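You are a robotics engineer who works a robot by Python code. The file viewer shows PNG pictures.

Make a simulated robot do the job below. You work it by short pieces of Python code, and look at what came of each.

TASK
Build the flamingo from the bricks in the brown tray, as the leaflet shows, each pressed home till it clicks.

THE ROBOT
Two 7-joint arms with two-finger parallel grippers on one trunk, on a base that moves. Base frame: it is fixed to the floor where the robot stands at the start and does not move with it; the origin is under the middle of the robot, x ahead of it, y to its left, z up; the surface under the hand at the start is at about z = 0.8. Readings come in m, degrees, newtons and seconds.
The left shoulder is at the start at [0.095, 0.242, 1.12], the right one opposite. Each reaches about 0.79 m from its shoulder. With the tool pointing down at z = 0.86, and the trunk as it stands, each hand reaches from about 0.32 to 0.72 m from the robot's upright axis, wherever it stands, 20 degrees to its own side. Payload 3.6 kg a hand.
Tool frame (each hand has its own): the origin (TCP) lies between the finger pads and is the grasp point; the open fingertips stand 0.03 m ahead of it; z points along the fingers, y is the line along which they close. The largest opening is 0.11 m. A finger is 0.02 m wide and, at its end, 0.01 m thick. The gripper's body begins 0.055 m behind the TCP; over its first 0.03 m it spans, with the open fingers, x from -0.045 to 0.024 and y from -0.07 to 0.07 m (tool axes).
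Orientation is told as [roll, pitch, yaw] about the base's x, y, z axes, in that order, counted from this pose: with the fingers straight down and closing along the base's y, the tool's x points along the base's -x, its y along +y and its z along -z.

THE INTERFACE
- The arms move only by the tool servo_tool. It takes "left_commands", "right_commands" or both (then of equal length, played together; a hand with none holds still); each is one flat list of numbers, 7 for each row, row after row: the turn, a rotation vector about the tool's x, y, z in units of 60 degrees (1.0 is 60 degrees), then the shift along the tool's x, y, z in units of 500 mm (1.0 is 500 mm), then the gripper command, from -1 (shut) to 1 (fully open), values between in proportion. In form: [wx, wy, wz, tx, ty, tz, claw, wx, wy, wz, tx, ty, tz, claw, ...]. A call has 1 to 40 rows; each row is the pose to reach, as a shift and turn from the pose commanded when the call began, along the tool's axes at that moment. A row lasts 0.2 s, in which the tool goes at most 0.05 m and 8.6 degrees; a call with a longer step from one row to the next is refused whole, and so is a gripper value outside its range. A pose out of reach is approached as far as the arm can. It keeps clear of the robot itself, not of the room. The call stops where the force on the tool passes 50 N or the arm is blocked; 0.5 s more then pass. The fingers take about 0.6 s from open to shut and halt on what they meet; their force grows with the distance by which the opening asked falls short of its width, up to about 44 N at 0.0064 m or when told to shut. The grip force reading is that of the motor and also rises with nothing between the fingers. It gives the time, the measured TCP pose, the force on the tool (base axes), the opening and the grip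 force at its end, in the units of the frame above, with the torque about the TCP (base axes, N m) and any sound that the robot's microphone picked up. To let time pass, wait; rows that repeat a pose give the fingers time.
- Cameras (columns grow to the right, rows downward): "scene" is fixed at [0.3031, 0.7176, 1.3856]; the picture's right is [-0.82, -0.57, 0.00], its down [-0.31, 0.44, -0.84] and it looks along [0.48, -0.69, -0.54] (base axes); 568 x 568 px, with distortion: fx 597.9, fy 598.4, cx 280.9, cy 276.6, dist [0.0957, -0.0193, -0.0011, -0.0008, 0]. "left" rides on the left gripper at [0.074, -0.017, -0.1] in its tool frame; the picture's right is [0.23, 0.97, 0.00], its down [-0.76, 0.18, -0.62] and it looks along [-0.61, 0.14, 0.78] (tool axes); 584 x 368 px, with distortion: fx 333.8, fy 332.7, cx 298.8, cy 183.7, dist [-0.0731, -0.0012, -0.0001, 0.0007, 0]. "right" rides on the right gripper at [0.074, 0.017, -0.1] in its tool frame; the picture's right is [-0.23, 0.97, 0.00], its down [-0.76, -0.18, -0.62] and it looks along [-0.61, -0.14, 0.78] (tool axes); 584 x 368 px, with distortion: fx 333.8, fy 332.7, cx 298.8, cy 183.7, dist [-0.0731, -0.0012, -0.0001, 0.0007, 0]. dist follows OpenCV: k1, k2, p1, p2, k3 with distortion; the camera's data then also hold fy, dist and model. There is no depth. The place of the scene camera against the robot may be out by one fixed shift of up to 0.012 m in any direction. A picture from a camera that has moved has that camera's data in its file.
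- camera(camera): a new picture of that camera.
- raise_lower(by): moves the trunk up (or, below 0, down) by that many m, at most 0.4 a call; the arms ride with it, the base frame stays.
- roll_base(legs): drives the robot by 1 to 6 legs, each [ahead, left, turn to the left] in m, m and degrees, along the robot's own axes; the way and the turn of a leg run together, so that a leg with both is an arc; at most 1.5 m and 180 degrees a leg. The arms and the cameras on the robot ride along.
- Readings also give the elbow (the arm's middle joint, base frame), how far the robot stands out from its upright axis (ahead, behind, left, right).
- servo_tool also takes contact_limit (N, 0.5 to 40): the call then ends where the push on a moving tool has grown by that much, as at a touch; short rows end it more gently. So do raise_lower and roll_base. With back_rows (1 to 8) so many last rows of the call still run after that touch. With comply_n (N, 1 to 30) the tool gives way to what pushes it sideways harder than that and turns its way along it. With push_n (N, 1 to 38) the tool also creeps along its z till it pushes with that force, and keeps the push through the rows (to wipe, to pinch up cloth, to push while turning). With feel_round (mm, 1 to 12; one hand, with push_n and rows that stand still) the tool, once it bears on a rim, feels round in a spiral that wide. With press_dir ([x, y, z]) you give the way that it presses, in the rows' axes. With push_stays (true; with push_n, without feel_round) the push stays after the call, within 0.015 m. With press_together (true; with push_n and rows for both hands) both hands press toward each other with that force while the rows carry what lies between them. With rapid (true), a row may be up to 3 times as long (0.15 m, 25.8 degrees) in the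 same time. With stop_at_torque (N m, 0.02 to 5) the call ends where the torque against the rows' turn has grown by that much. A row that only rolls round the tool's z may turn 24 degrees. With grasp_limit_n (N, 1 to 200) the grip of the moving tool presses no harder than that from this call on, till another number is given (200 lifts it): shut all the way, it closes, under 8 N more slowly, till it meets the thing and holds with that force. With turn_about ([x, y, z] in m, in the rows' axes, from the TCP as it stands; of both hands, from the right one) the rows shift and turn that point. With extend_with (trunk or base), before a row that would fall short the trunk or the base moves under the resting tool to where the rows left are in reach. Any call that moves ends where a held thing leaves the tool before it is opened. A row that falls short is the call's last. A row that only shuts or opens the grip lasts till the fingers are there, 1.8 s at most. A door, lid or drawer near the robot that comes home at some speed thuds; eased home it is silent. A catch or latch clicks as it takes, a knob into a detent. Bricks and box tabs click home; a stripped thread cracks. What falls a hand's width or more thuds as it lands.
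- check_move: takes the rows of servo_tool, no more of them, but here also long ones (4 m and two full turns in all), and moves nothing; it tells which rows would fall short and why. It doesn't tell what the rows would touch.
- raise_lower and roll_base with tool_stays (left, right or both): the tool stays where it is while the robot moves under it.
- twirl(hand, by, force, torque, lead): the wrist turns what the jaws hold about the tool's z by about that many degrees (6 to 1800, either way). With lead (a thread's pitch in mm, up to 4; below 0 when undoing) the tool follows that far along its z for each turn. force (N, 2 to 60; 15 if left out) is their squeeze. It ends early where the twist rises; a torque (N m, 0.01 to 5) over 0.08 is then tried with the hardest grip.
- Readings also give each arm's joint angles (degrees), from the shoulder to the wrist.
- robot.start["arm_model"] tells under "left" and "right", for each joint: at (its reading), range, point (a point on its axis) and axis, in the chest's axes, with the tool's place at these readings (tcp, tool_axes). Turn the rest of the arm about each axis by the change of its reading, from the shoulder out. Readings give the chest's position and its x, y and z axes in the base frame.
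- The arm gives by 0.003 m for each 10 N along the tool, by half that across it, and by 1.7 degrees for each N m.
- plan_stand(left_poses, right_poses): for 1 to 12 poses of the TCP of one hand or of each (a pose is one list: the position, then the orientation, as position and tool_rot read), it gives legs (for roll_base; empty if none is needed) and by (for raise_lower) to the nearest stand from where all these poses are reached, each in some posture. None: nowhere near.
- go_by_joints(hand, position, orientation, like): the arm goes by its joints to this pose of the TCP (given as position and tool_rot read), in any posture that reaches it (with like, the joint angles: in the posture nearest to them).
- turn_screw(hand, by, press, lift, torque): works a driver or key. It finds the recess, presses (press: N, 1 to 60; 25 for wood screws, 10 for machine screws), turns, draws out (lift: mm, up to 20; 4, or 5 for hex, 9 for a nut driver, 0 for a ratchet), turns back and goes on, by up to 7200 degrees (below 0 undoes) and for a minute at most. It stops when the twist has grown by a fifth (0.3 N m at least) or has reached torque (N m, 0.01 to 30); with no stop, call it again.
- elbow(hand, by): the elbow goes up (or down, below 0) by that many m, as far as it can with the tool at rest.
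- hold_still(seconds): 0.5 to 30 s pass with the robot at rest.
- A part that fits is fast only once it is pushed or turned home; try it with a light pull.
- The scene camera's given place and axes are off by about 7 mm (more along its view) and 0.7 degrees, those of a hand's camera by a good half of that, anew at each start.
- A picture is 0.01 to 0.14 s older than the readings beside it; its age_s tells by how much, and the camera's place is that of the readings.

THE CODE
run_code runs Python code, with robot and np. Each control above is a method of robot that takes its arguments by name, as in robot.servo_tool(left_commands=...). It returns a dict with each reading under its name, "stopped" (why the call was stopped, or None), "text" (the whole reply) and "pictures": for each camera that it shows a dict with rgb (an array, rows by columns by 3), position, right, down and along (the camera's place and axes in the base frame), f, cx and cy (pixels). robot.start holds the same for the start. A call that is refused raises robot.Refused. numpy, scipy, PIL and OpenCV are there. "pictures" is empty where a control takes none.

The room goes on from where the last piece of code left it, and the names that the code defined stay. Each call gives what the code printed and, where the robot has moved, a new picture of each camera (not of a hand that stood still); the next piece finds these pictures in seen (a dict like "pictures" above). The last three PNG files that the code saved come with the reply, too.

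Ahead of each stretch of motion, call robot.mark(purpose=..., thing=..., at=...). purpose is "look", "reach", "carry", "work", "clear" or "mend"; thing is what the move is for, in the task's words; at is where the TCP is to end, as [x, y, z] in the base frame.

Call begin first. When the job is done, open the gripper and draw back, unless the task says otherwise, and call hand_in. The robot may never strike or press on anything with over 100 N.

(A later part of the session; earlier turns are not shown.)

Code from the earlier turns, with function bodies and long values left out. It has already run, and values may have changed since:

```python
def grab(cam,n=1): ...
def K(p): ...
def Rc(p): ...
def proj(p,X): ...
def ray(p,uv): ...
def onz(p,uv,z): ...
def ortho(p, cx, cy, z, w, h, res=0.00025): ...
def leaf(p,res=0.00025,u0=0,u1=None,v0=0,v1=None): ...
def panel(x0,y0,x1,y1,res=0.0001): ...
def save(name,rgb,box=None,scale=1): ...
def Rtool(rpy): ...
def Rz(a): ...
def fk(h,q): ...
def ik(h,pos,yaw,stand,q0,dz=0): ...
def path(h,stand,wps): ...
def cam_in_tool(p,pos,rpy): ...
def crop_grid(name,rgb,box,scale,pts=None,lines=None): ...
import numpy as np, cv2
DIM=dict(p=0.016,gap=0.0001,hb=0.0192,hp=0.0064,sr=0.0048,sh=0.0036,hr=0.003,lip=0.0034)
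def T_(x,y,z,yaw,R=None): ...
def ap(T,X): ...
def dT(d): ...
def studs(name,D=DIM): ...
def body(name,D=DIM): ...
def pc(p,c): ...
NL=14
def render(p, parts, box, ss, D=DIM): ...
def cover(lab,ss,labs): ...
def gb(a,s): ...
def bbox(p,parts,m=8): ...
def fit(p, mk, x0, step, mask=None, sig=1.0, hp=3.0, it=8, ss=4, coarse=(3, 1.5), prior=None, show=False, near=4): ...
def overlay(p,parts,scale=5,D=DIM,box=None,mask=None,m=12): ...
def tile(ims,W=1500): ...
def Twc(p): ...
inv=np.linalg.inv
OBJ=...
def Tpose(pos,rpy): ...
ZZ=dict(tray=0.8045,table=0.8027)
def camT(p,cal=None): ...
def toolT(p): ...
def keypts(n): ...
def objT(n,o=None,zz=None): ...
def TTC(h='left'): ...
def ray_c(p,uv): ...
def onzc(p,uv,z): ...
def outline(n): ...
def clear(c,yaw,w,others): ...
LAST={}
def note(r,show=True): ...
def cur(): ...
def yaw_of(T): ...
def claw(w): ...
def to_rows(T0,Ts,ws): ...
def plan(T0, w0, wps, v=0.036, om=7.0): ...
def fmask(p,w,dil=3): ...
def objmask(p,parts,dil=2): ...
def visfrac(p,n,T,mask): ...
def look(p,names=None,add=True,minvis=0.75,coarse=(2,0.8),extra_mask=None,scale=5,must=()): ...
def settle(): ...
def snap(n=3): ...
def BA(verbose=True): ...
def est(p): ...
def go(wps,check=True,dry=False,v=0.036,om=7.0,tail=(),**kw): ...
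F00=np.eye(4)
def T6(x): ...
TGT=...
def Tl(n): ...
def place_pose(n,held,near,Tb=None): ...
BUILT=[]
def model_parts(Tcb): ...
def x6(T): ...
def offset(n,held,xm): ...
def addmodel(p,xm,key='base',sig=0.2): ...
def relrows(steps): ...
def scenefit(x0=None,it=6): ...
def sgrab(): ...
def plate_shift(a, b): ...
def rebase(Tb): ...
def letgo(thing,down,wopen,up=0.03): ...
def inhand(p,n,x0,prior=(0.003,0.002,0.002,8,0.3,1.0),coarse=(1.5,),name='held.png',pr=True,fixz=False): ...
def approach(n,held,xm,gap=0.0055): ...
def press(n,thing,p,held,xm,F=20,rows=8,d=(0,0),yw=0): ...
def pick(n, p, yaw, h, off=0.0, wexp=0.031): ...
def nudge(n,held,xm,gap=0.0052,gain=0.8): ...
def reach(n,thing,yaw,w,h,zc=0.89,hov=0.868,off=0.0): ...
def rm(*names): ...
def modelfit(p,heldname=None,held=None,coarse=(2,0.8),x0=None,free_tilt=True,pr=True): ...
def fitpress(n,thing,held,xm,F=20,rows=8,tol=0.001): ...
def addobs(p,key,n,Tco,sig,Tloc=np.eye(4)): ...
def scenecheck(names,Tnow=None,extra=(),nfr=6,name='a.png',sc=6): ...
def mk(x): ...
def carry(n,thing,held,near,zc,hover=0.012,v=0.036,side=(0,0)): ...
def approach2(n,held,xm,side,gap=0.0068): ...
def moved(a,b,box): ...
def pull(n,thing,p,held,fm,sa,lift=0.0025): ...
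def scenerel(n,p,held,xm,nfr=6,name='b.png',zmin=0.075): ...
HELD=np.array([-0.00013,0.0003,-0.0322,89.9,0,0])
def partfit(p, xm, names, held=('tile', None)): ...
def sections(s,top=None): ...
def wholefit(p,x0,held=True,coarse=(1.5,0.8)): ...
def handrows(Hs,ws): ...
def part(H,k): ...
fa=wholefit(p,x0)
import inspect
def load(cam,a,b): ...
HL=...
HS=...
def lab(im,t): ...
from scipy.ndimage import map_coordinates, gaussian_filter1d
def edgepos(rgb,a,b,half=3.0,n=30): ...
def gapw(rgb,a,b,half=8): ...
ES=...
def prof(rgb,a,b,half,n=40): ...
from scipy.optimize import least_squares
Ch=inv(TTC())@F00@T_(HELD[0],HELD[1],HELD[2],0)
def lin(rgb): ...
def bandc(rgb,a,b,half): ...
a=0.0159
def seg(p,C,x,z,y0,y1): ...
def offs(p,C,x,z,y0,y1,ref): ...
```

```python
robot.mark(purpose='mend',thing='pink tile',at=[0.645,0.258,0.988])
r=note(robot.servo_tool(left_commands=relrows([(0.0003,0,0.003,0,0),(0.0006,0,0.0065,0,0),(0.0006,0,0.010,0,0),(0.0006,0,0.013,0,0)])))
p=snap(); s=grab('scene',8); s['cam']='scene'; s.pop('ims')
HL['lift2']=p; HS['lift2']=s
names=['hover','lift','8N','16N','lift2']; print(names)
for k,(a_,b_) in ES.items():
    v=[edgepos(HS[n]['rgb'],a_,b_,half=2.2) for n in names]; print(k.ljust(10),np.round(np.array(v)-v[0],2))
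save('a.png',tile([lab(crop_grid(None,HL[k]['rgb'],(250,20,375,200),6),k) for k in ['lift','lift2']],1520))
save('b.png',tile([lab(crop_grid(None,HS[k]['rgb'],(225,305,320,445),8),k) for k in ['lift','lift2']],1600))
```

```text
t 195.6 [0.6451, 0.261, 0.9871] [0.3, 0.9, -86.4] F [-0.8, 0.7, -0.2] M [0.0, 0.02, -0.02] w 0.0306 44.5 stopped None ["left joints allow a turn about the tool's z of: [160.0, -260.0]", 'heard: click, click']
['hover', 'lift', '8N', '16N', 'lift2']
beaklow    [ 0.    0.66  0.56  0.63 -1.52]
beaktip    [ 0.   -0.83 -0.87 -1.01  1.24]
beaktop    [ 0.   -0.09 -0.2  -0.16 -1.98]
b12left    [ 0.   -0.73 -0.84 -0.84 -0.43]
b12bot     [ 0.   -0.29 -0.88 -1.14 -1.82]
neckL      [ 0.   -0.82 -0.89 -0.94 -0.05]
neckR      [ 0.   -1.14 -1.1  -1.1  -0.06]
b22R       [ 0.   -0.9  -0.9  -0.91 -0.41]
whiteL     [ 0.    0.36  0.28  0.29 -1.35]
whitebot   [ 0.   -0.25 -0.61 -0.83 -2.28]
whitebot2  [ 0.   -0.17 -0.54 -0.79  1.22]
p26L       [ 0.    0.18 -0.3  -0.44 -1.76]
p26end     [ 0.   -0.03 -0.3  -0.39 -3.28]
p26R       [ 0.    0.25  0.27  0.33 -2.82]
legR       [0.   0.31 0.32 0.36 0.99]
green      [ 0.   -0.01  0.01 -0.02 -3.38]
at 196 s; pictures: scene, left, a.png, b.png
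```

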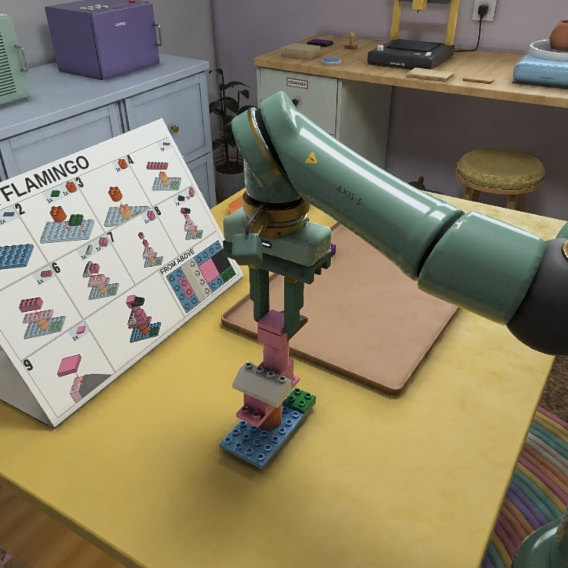

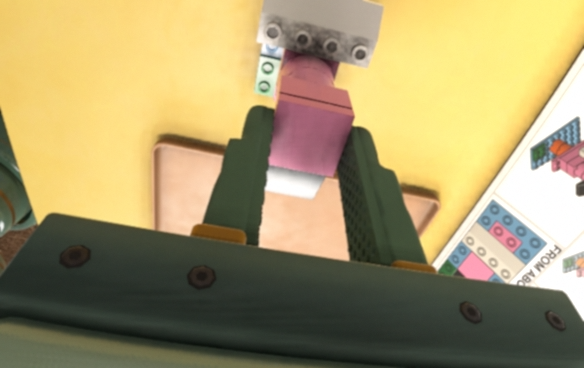

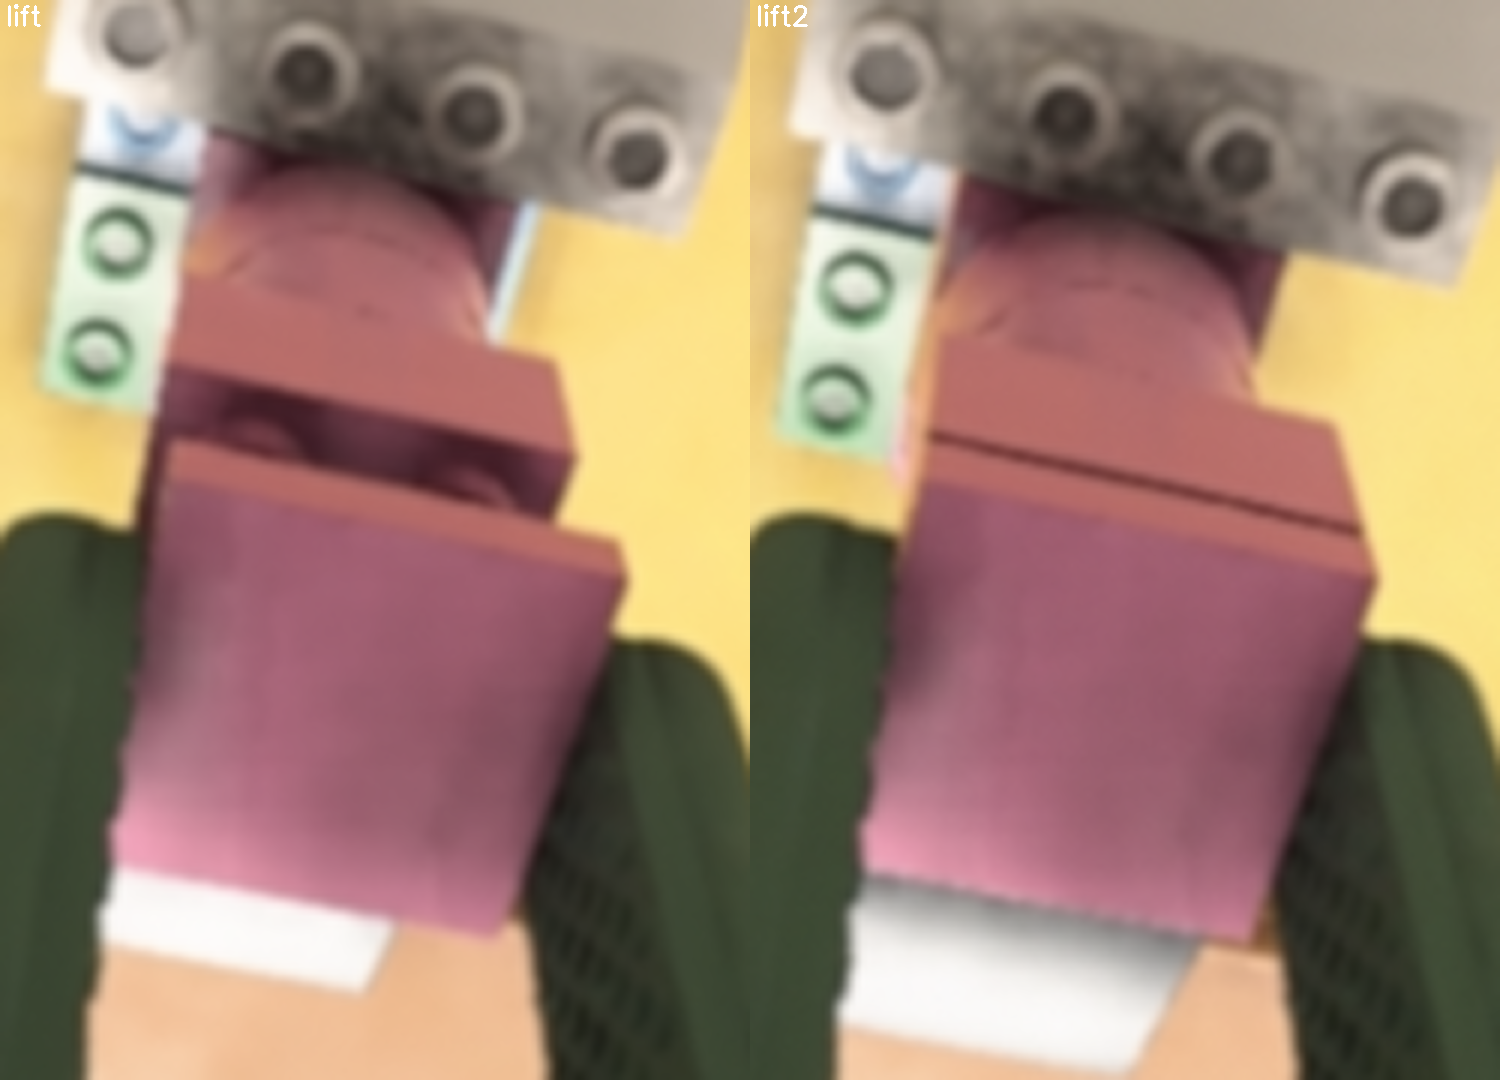

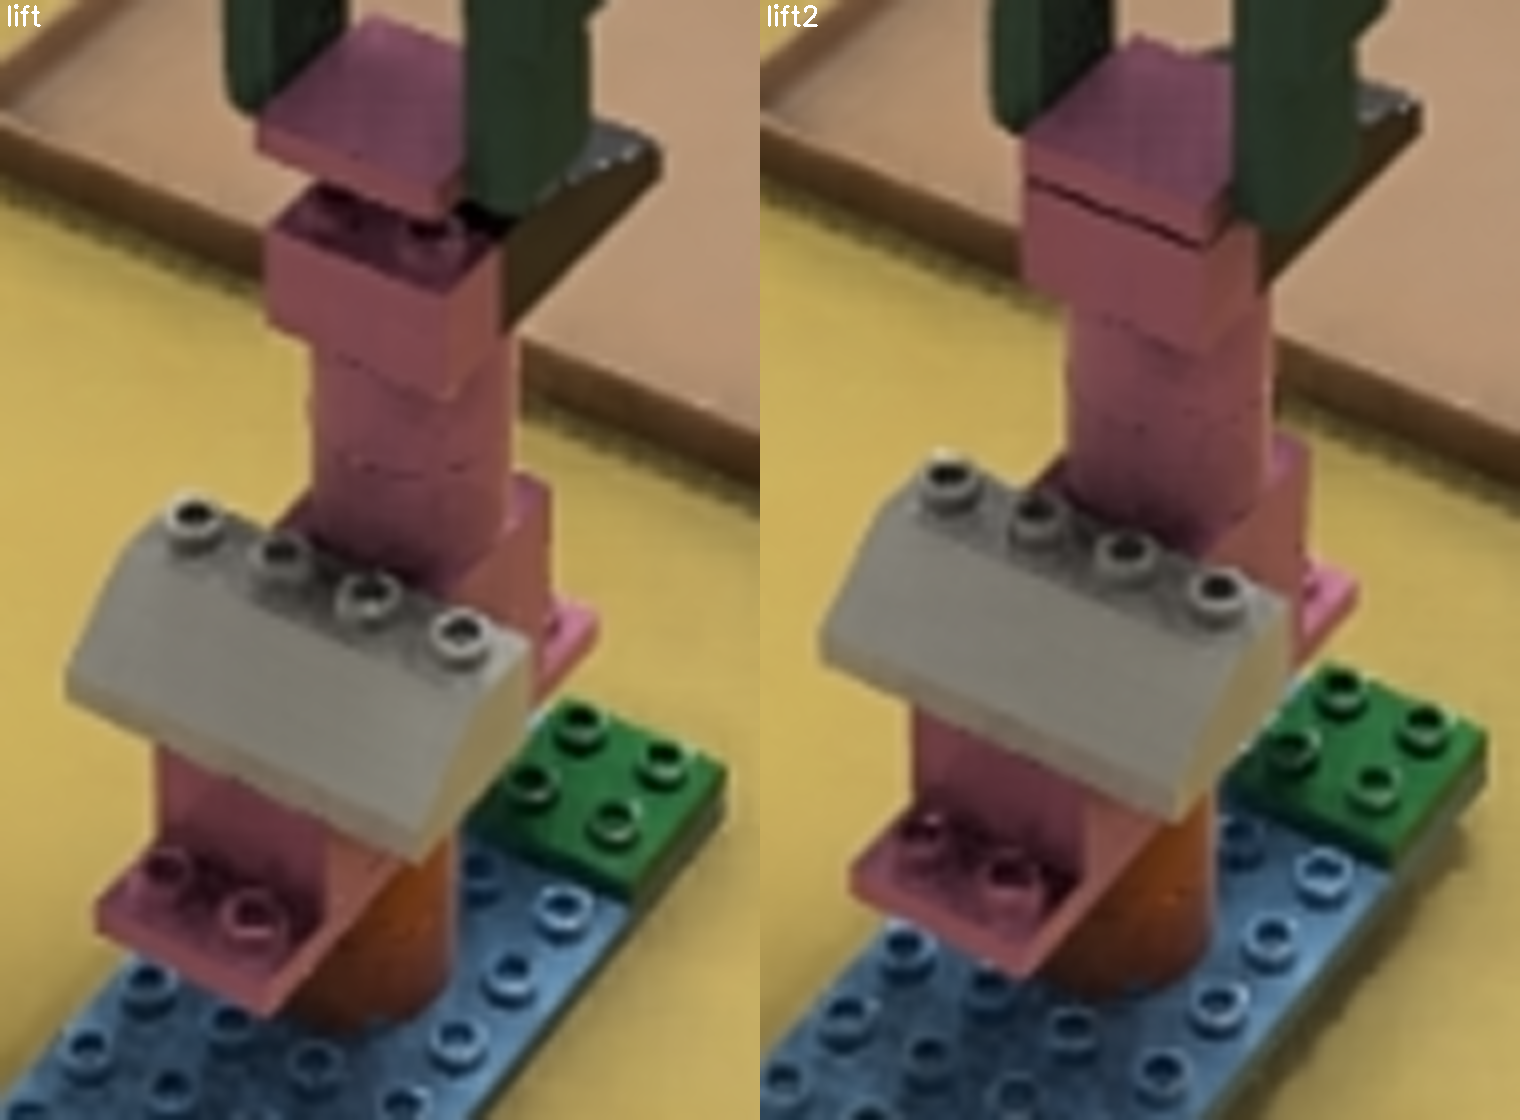

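```python
n='lift2'; ph=HL[n]; ps=HS[n]
Cs=inv(camT(ps))@objT('base')@Tl('tile')@T_(0.0005,-0.0005,0.0095,0)
for (P,C,hb,he) in ((ph,Ch,4.0,2.5),(ps,Cs,2.8,2.0)):
    y0,y1=(-0.012,0.012) if P is ph else (0.012,-0.012)
    R=lin(P['rgb'])
    r1=seg(P,C,-a,0.0064,y0,y1); e1=edgepos(R,*r1,half=he)
    r3=seg(P,C,-a,-0.0005,y0,y1); c,w=bandc(P['rgb'],*r3,hb)
    yb=(0.0105,0.015) if P is ph else (0.015,0.0095)
    r4=seg(P,C,-a,-0.0202,*yb); e4=edgepos(R,*r4,half=he)
    print(n,'hand' if P is ph else 'scene','near %.2f band %.2f width %.2f b12bot %.2f'%(e1,c,w,e4))
print(fa['x'])
```

```text
lift2 hand near -0.04 band 0.13 width 1.59 b12bot 0.24
lift2 scene near 0.61 band 0.77 width 1.13 b12bot 1.18
[-0.01815919 -0.00055749 -0.18234016 -0.55953229 -0.33261829  0.82045533]
at 196 s; pictures: none, as the robot has not moved
```

```python
x0=fa['x'].copy(); x0[2]+=0.002
fb=wholefit(p,x0)
T=toolT(p); Tb=T@F00@T6(fb['x']); print('base by hand cam',x6(Tb).round(4))
Cs=inv(camT(s))
def fingermask(s,T,w):
    m=np.zeros((568,568),np.uint8); Th=inv(camT(s))@T
    def hull(xs,ys,zs): cv2.fillConvexPoly(m,cv2.convexHull(np.round(pc(s,ap(Th,[[x,y,z] for x in xs for y in ys for z in zs]))).astype(np.int32)),1)
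    for sg in(-1,1): hull([-0.012,0.012],[sg*w/2,sg*(w/2+0.015)],[0.034,-0.06])
    hull([-0.017,0.017],[-0.017,0.017],[0.024,0.036])
    return cv2.dilate(m,np.ones((3,3),np.uint8))==0
def scene6(s,x0,m=None,groups=None):
    Cs=inv(camT(s)); mk=lambda x:(model_parts(Cs@T6(x)),DIM)
    parts=mk(x0)[0]; lab_=render(s,parts,np.array([0,0,568,568]),1); who=(lab_.astype(int)-1)//NL; names=[n for n,_ in parts]
    mm=np.ones((568,568),bool) if m is None else m.copy()
    if groups:
        g=np.isin(who,[names.index(n) for n in groups])&(lab_>0); oth=(lab_>0)&~g
        mm&=(cv2.dilate(g.astype(np.uint8),np.ones((7,7),np.uint8))>0)&~(cv2.dilate(oth.astype(np.uint8),np.ones((3,3),np.uint8))>0)
    return fit(s,mk,x0,[3e-4]*3+[0.2]*3,mask=mm,sig=0.6,coarse=(2,1),ss=4,it=7,prior=[0.01,0.01,0.01,2,2,2])
m=fingermask(s,T,0.0306)
xb=np.r_[OBJ['base'][0],OBJ['base'][1],ZZ['table'],OBJ['base'][2],0,0]
for nm in ['hover','lift','16N']:
    f=scene6(HS[nm],xb,m); print(nm,'all',f['x'].round(4),round(f['q'],2))
    f=scene6(HS[nm],xb,m,['base','green']); print(nm,'base',f['x'].round(4),round(f['q'],2))
xb2=xb+[0,0,0.008,0,0,0]
f=scene6(s,xb2,m); print('now all',f['x'].round(4),round(f['q'],2)); f2=scene6(s,f['x'],m,['base','green']); print('now base',f2['x'].round(4),round(f2['q'],2))
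parts=model_parts(Cs@T6(f['x']))
save('a.png',tile([fb['im'],overlay(s,parts,6,mask=m,box=tuple(bbox(s,parts,8)))],2000))
```

```text
whole [ -16.62    0.23 -179.94] [-0.28  0.03  0.12] q 0.29
base by hand cam [  0.646    0.28     0.8071 -86.5714   0.3513   1.0013]
hover all [  0.6455   0.28     0.7975 -86.2886  -0.2511   0.8154] 0.37
hover base [  0.6468   0.278    0.7954 -86.8419  -0.1235  -0.3507] 0.25
lift all [  0.6456   0.28     0.7976 -86.1495   0.2459   0.9338] 0.36
lift base [  0.646    0.2793   0.7969 -86.6719  -0.1038  -0.0773] 0.25
16N all [  0.6449   0.2812   0.799  -86.0349   0.2348   1.2843] 0.38
16N base [  0.6457   0.2798   0.7975 -86.6039   0.0249   0.0366] 0.25
now all [  0.6449   0.2807   0.8062 -86.3432  -0.0743   0.8448] 0.47
now base [  0.6426   0.2835   0.8084 -86.77     0.1298  -1.6718] 0.62
at 196 s; pictures: a.png
```

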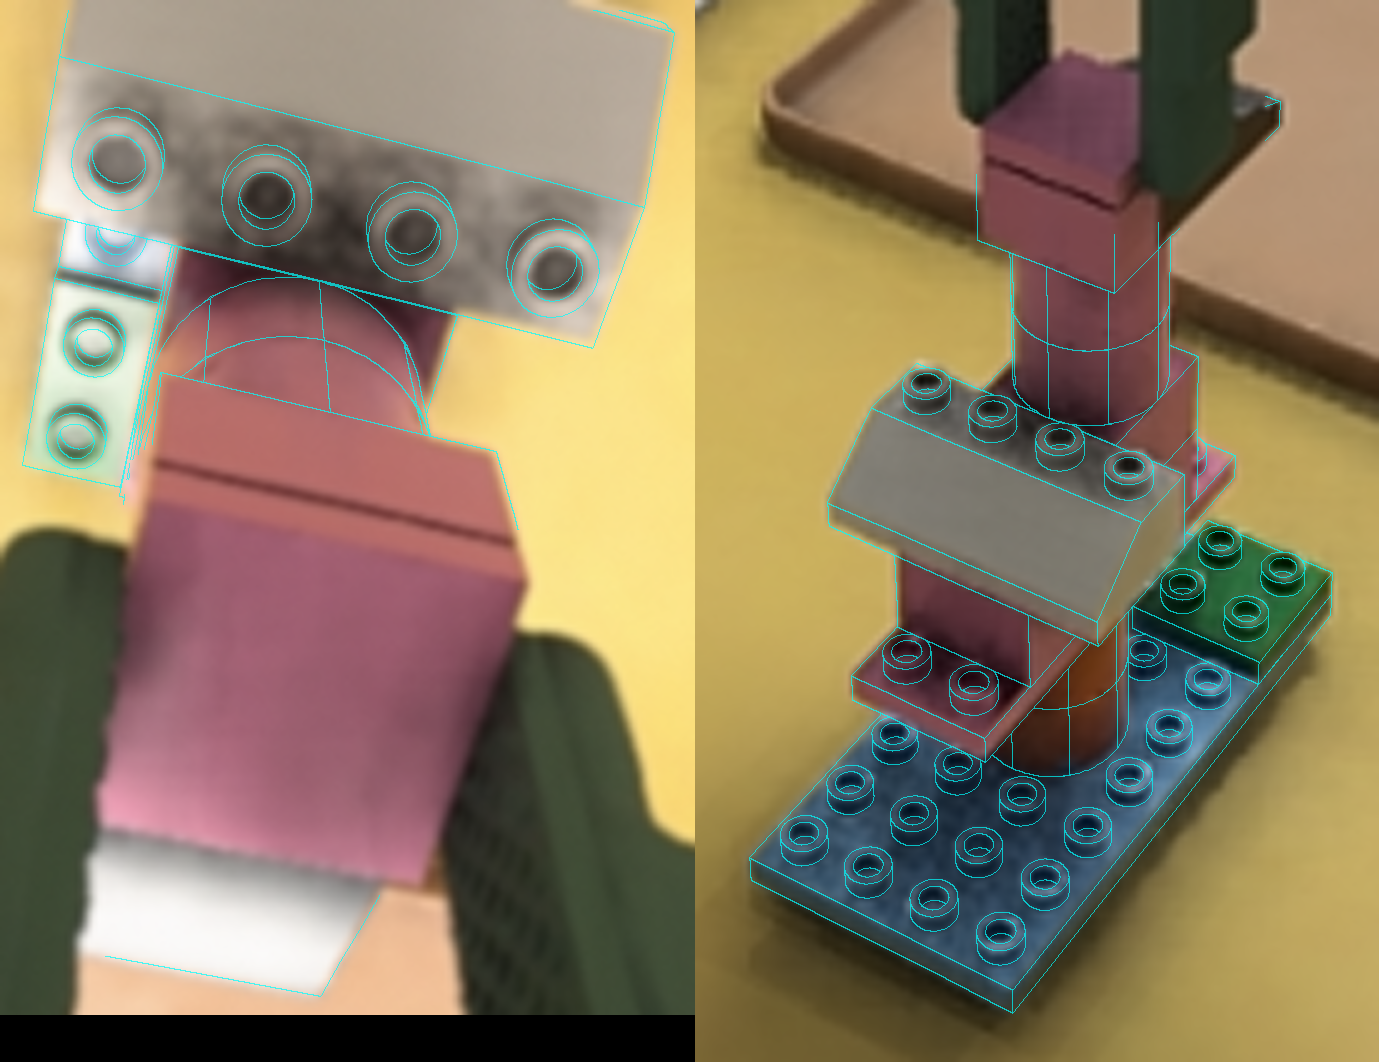

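```python
def track(a,b,q,d0,r=5):
    g=lambda s:(lambda I:(I-gb(I,3)))(np.log(s['rgb'].mean(-1).astype(np.float32)+10))
    A,B=g(a),g(b); x,y=np.round(q).astype(int); Tm=np.ascontiguousarray(A[y-r:y+r+1,x-r:x+r+1])
    W=np.array([[1,0,x-r+d0[0]],[0,1,y-r+d0[1]]],np.float32)
    cc,W=cv2.findTransformECC(Tm,B,W,cv2.MOTION_TRANSLATION,(3,80,1e-6),None,1); return W[:,2]-[x-r,y-r],cc
def groupmove(a,b,Ta,pts,d0,prior_t,sig_t,verbose=False):
    Cs=inv(camT(a)); X=ap(Ta,pts); Q=pc(a,ap(Cs,X)); D=[];K=[]
    for i,q in enumerate(Q):
        try:
            d,cc=track(a,b,q,d0)
            if cc>0.85 and np.linalg.norm(d-d0)<2.2: D.append(d);K.append(i)
        except cv2.error: pass
    D=np.array(D); P=np.array(pts)[K]
    res=lambda x:np.r_[((pc(a,ap(Cs@Ta@T6(x),P))-Q[K]-D)/0.1).ravel(),(x[:3]-prior_t)/sig_t]
    o=least_squares(res,np.r_[prior_t,0,0,0],x_scale=[1e-3]*3+[1]*3,loss='soft_l1'); cov=np.linalg.inv(o.jac.T@o.jac)
    print(len(K),'pts t mm',(o.x[:3]*1e3).round(2),'yaw,roll,pitch',o.x[3:].round(2),'+-',np.sqrt(np.diag(cov))[3:].round(2),'rms px',(np.sqrt((o.fun[:-3]**2).mean())*0.1).round(2)); return o.x
Tb0=T_(0.646,0.2793,ZZ['table'],-86.67)
P=[q+[0,0,0.003] for q in studs('base') if (q[0]<-0.03 and not (q[0]>-0.045 and q[1]>0.01)) or (q[1]<-0.02 and q[0]<0.03) or (q[0]<-0.02 and q[1]<0)]+[q+[0.048,-0.016,0.0094] for q in studs('green')]
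xg=groupmove(HS['lift'],s,Tb0,P,np.array([0.5,-4.5]),np.array([0,0,0.009]),np.array([0.003,0.003,0.001]))
Pw=[np.array([-0.008,v,0.0896+0.003]) for v in (-0.024,-0.008,0.008,0.024)]+[np.array([-0.04,v,0.0512+0.003]) for v in (-0.008,0.008)]+[np.array(q) for q in [(-0.032,0.032,0.074),(-0.032,-0.032,0.074),(-0.048,0.016,0.048),(-0.048,-0.016,0.048),(0.048,-0.016,0.048),(0.032,-0.016,0.0896),(0,0.016,0.128),(0.064,-0.016,0.131)]]
xw=groupmove(HS['lift'],s,Tb0,Pw,np.array([-0.7,-5.2]),np.array([0,0,0.009]),np.array([0.003,0.003,0.001]))
xw=groupmove(HS['lift'],HS['16N'],Tb0,Pw,np.array([0.,-0.3]),np.array([0,0,0.0]),np.array([0.003,0.003,0.001]))
xw=groupmove(HS['hover'],HS['lift'],Tb0,Pw,np.array([0.,-0.0]),np.array([0,0,0.0]),np.array([0.003,0.003,0.001]))
save('a.png',tile([crop_grid(None,HS['lift']['rgb'],(210,385,325,485),8),crop_grid(None,s['rgb'],(210,380,325,480),8)],2000))
```

```text
14 pts t mm [-1.34 -0.9   9.31] yaw,roll,pitch [ 0.03 -0.11  0.06] +- [0.11 0.33 0.17] rms px 0.1
10 pts t mm [-2.08 -0.89  9.26] yaw,roll,pitch [ 0.24 -0.26  0.43] +- [0.12 0.12 0.12] rms px 0.1
11 pts t mm [ 0.28  0.29 -0.17] yaw,roll,pitch [-0.25 -0.08  0.32] +- [0.14 0.15 0.15] rms px 0.15
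14 pts t mm [ 0.52  0.41 -0.49] yaw,roll,pitch [-0.16  0.48  0.04] +- [0.12 0.13 0.11] rms px 0.1
at 196 s; pictures: a.png
```

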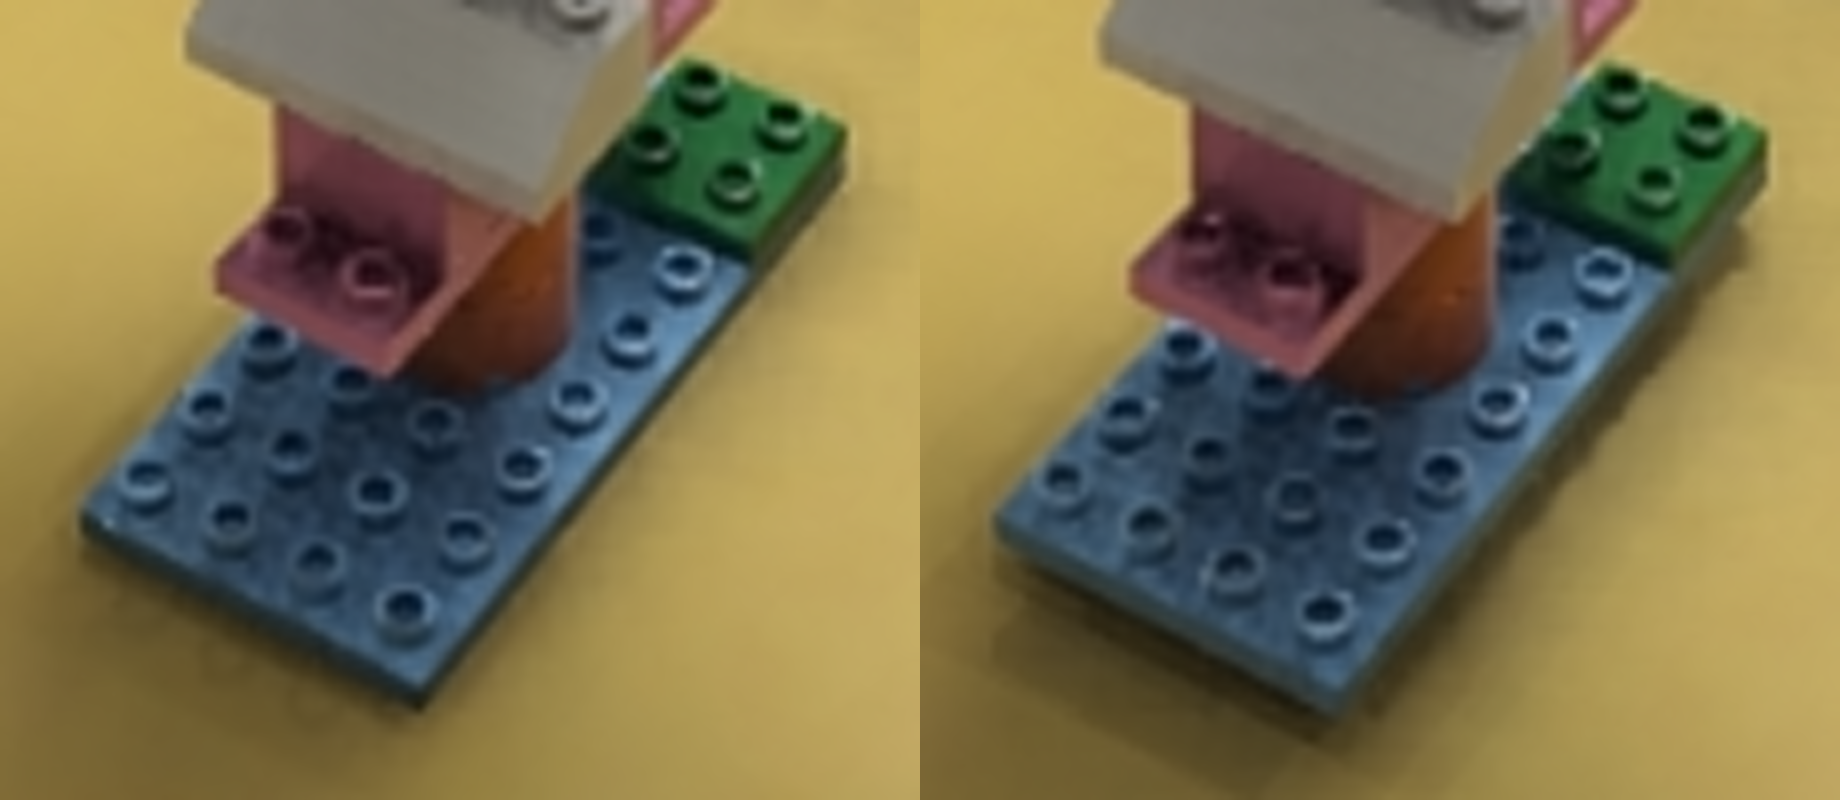

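```python
robot.mark(purpose='carry',thing='flamingo',at=[0.645,0.261,0.978])
r=note(robot.servo_tool(left_commands=relrows([(0,0,-0.004,0,0),(0,0,-0.0075,0,0),(0,0,-0.0093,0,0),(0,0,-0.0100,0,0)])))
HS['down']=sgrab(); HL['down']=snap()
robot.mark(purpose='clear',thing='pink tile',at=[0.645,0.261,0.992])
r=note(robot.servo_tool(left_commands=relrows([(0,0,0,0,0.040),(0,0,0.005,0,0.040),(0,0,0.014,0,0.040)])))
p=snap(); s=grab('scene',8); s['cam']='scene'; s.pop('ims')
HL['free']=p; HS['free']=s
save('a.png',tile([lab(crop_grid(None,HL[k]['rgb'],(240,0,385,200),5),k) for k in ['down','free']],1520))
save('b.png',tile([lab(crop_grid(None,HS[k]['rgb'],(225,305,320,445),8),k) for k in ['down','free']],1600))
```

```text
t 196.6 [0.6451, 0.261, 0.9782] [0.3, 0.9, -86.4] F [-0.9, 0.3, 3.1] M [0.0, 0.06, 0.0] w 0.0306 43.8 stopped None ["left joints allow a turn about the tool's z of: [160.0, -260.0]"]
t 197.9 [0.6439, 0.2608, 0.9907] [0.3, 1.0, -86.4] F [-0.8, 0.8, -0.7] M [-0.02, 0.01, -0.06] w 0.0396 0.0 stopped None ["left joints allow a turn about the tool's z of: [160.0, -260.0]"]
at 198 s; pictures: scene, left, a.png, b.png
```

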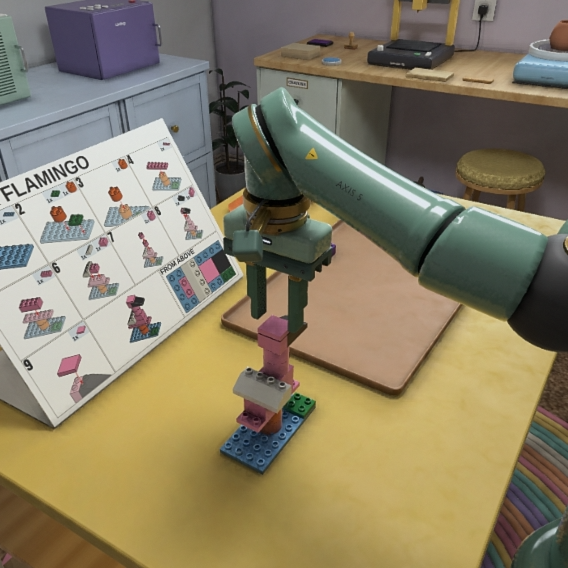

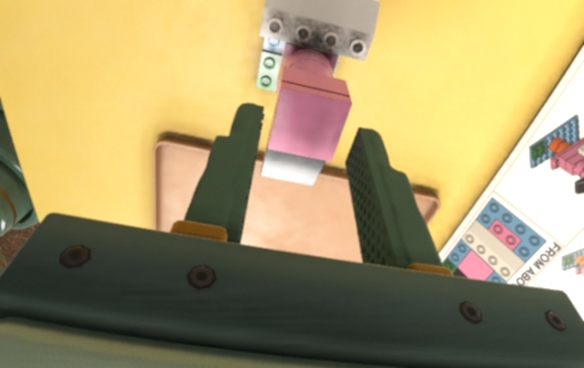

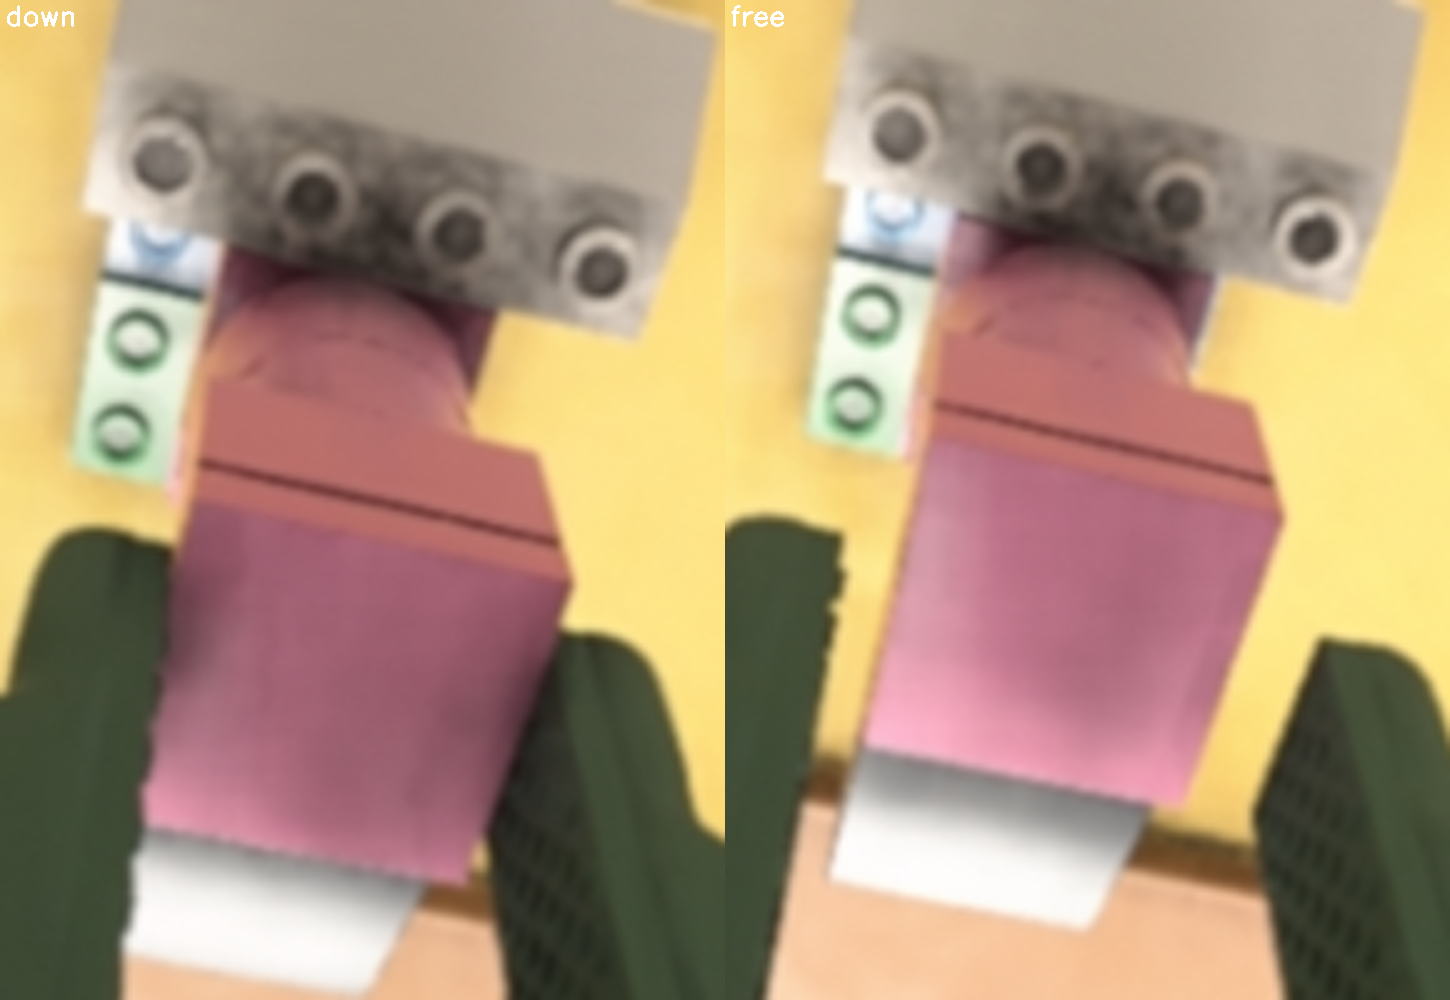

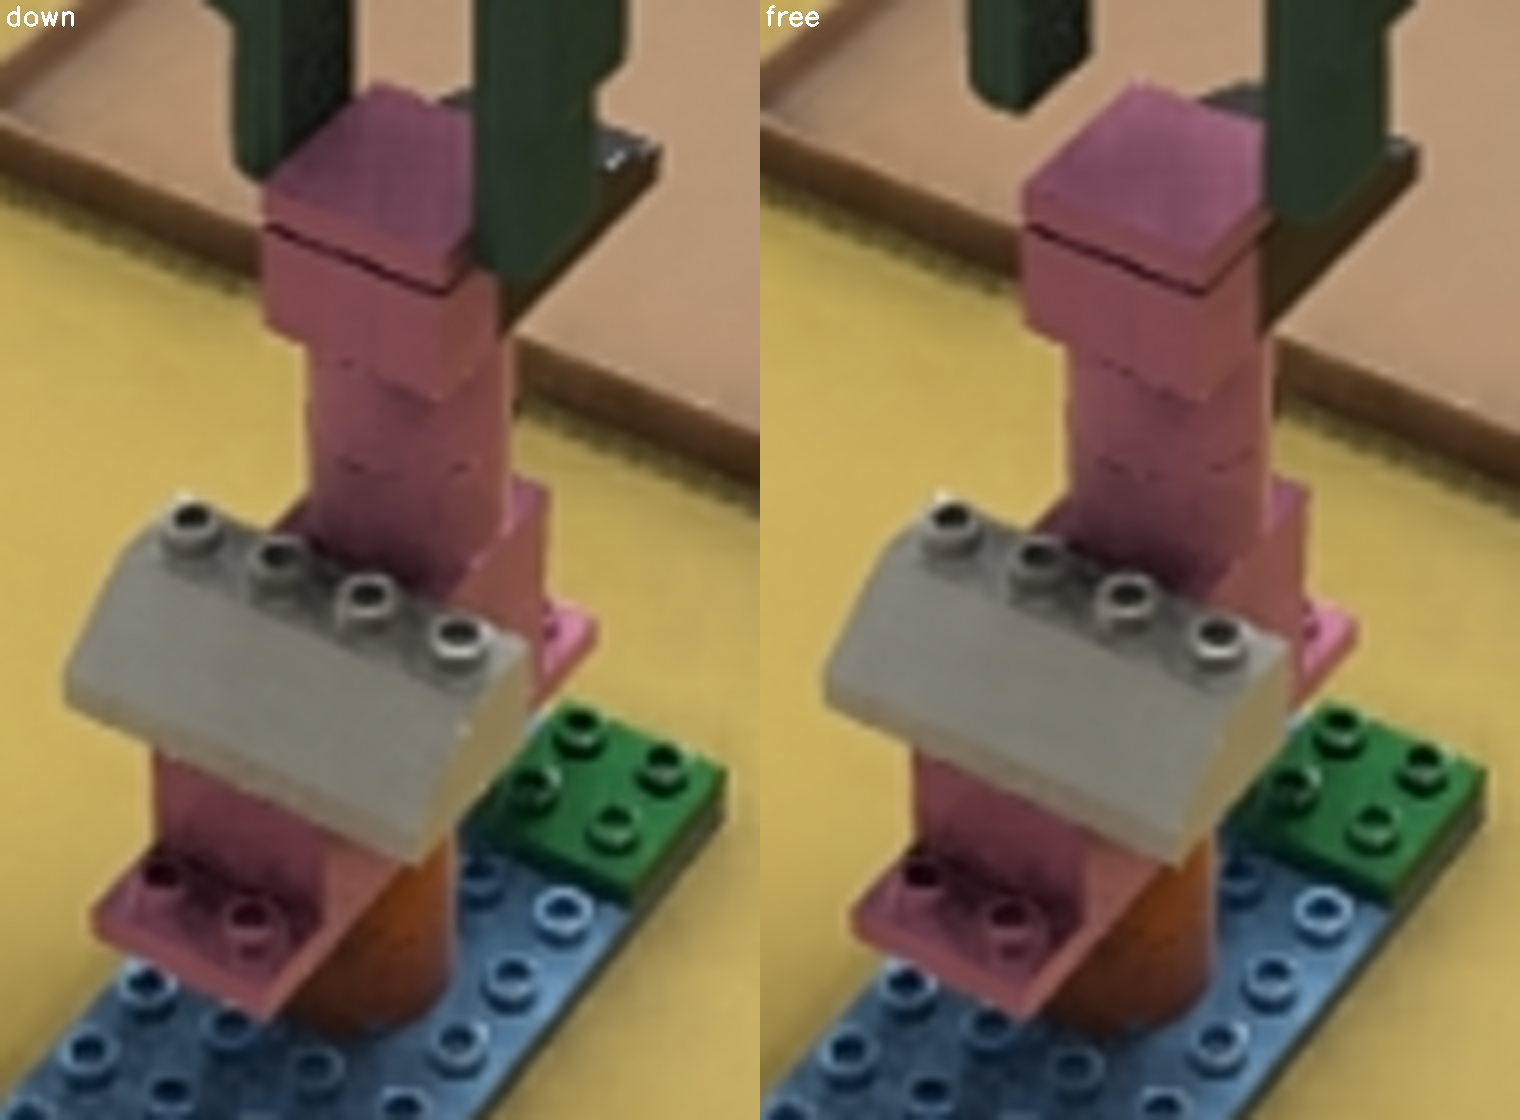

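```python
OBJ['base']=[0.646-0.0009,0.2793+0.0013,-86.65]
sections(s)
x0=fb['x'].copy(); x0[2]-=0.0128
if 'tile' not in BUILT: BUILT.append('tile')
TGT['tile']=(16,0,147.2+1.5,0)
fc=wholefit(p,x0,held=False)
H=T6(fc['x'])@Tl('tile'); print('tile bottom in hand frame',x6(H).round(4))
print(x6(toolT(p)@F00).round(4))
for nm in ['hover','lift']: sections(HS[nm]) if False else None
save('a.png',fc['im'])
```

```text
[  0.6456   0.2799 -86.5712] {'leg': [0.53, 0.02], 'body': [0.41, -0.89], 'white': [0.27, -1.86], 'neck+head': [0.11, -1.85]}
whole [ -16.67    0.49 -192.13] [-0.2  -0.04  0.06] q 0.38
tile bottom in hand frame [-0.0005  0.0005 -0.0434 -0.2019 -0.0383  0.0611]
[  0.6461   0.2577   0.9903 -86.3493   0.2523   0.8738]
at 198 s; pictures: a.png
```

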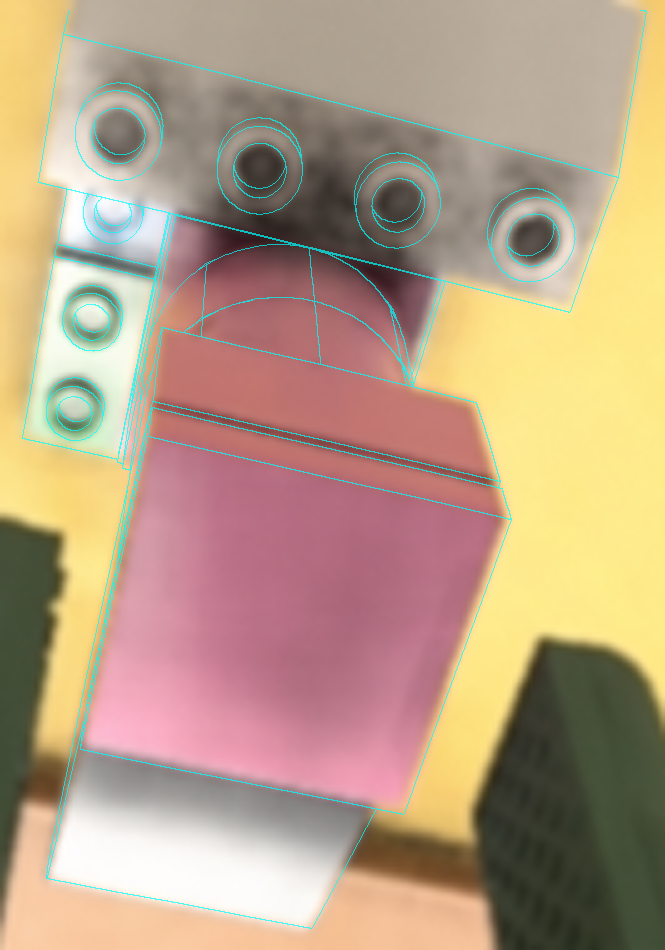

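```python
Th=toolT(p)@F00; yw=x6(Th)[3]; Tu=T_(*Th[:3,3],yw)
def upH(dx,dy,dz,k=1.0):
    H=inv(Th)@Tu@T_(dx,dy,dz,0); H[:3,:3]=part(H,k)[:3,:3]; return H
Hs=[upH(-0.0005,0.0002,0,0.5),upH(-0.0012,0.0004,-0.001),upH(-0.0015,0.0005,-0.003),upH(-0.0015,0.0005,-0.0058)]; ws=[0.02,0.002,0.002,0.002]
for i in range(1,6):
    k=i/5; Hs.append(upH(-0.0015-0.003*k,0.0005+0.0012*k,-0.0058-0.0105*k)); ws.append(0.002)
Hs+=[Hs[-1]]; ws+=[0.002]
rows=handrows(Hs,ws); print(robot.check_move(left_commands=rows)['text'][:200])
robot.mark(purpose='work',thing='pink tile',at=[float(v) for v in (Th@Hs[-1])[:3,3]+[0,0,0.009]])
r=note(robot.servo_tool(left_commands=rows)); print(LAST.get('left_mean force'))
p=snap(); s=grab('scene',8); s['cam']='scene'; s.pop('ims')
HL['pr']=p; HS['pr']=s
BUILT.remove('tile'); sections(s); BUILT.append('tile')
save('a.png',tile([lab(crop_grid(None,HL[k]['rgb'],(240,0,385,200),5),k) for k in ['free','pr']],1520))
save('b.png',tile([lab(crop_grid(None,HS[k]['rgb'],(225,305,320,445),8),k) for k in ['free','pr']],1600))
```

```text
every row is in reach
t 200.2 [0.6449, 0.2619, 0.9831] [0.1, 0.1, -86.5] F [0.4, -1.5, 21.2] M [-0.01, -0.02, 0.03] w 0.0 34.5 stopped None ["left joints allow a turn about the tool's z of: [160.0, -260.0]", 'heard: click']
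[0.26, -2.2, 15.84]
[  0.6456   0.2799 -86.5633] {'leg': [0.59, 0.01], 'body': [0.45, -0.73], 'white': [0.46, -1.37], 'neck+head': [0.57, -1.53]}
at 200 s; pictures: scene, left, a.png, b.png
```

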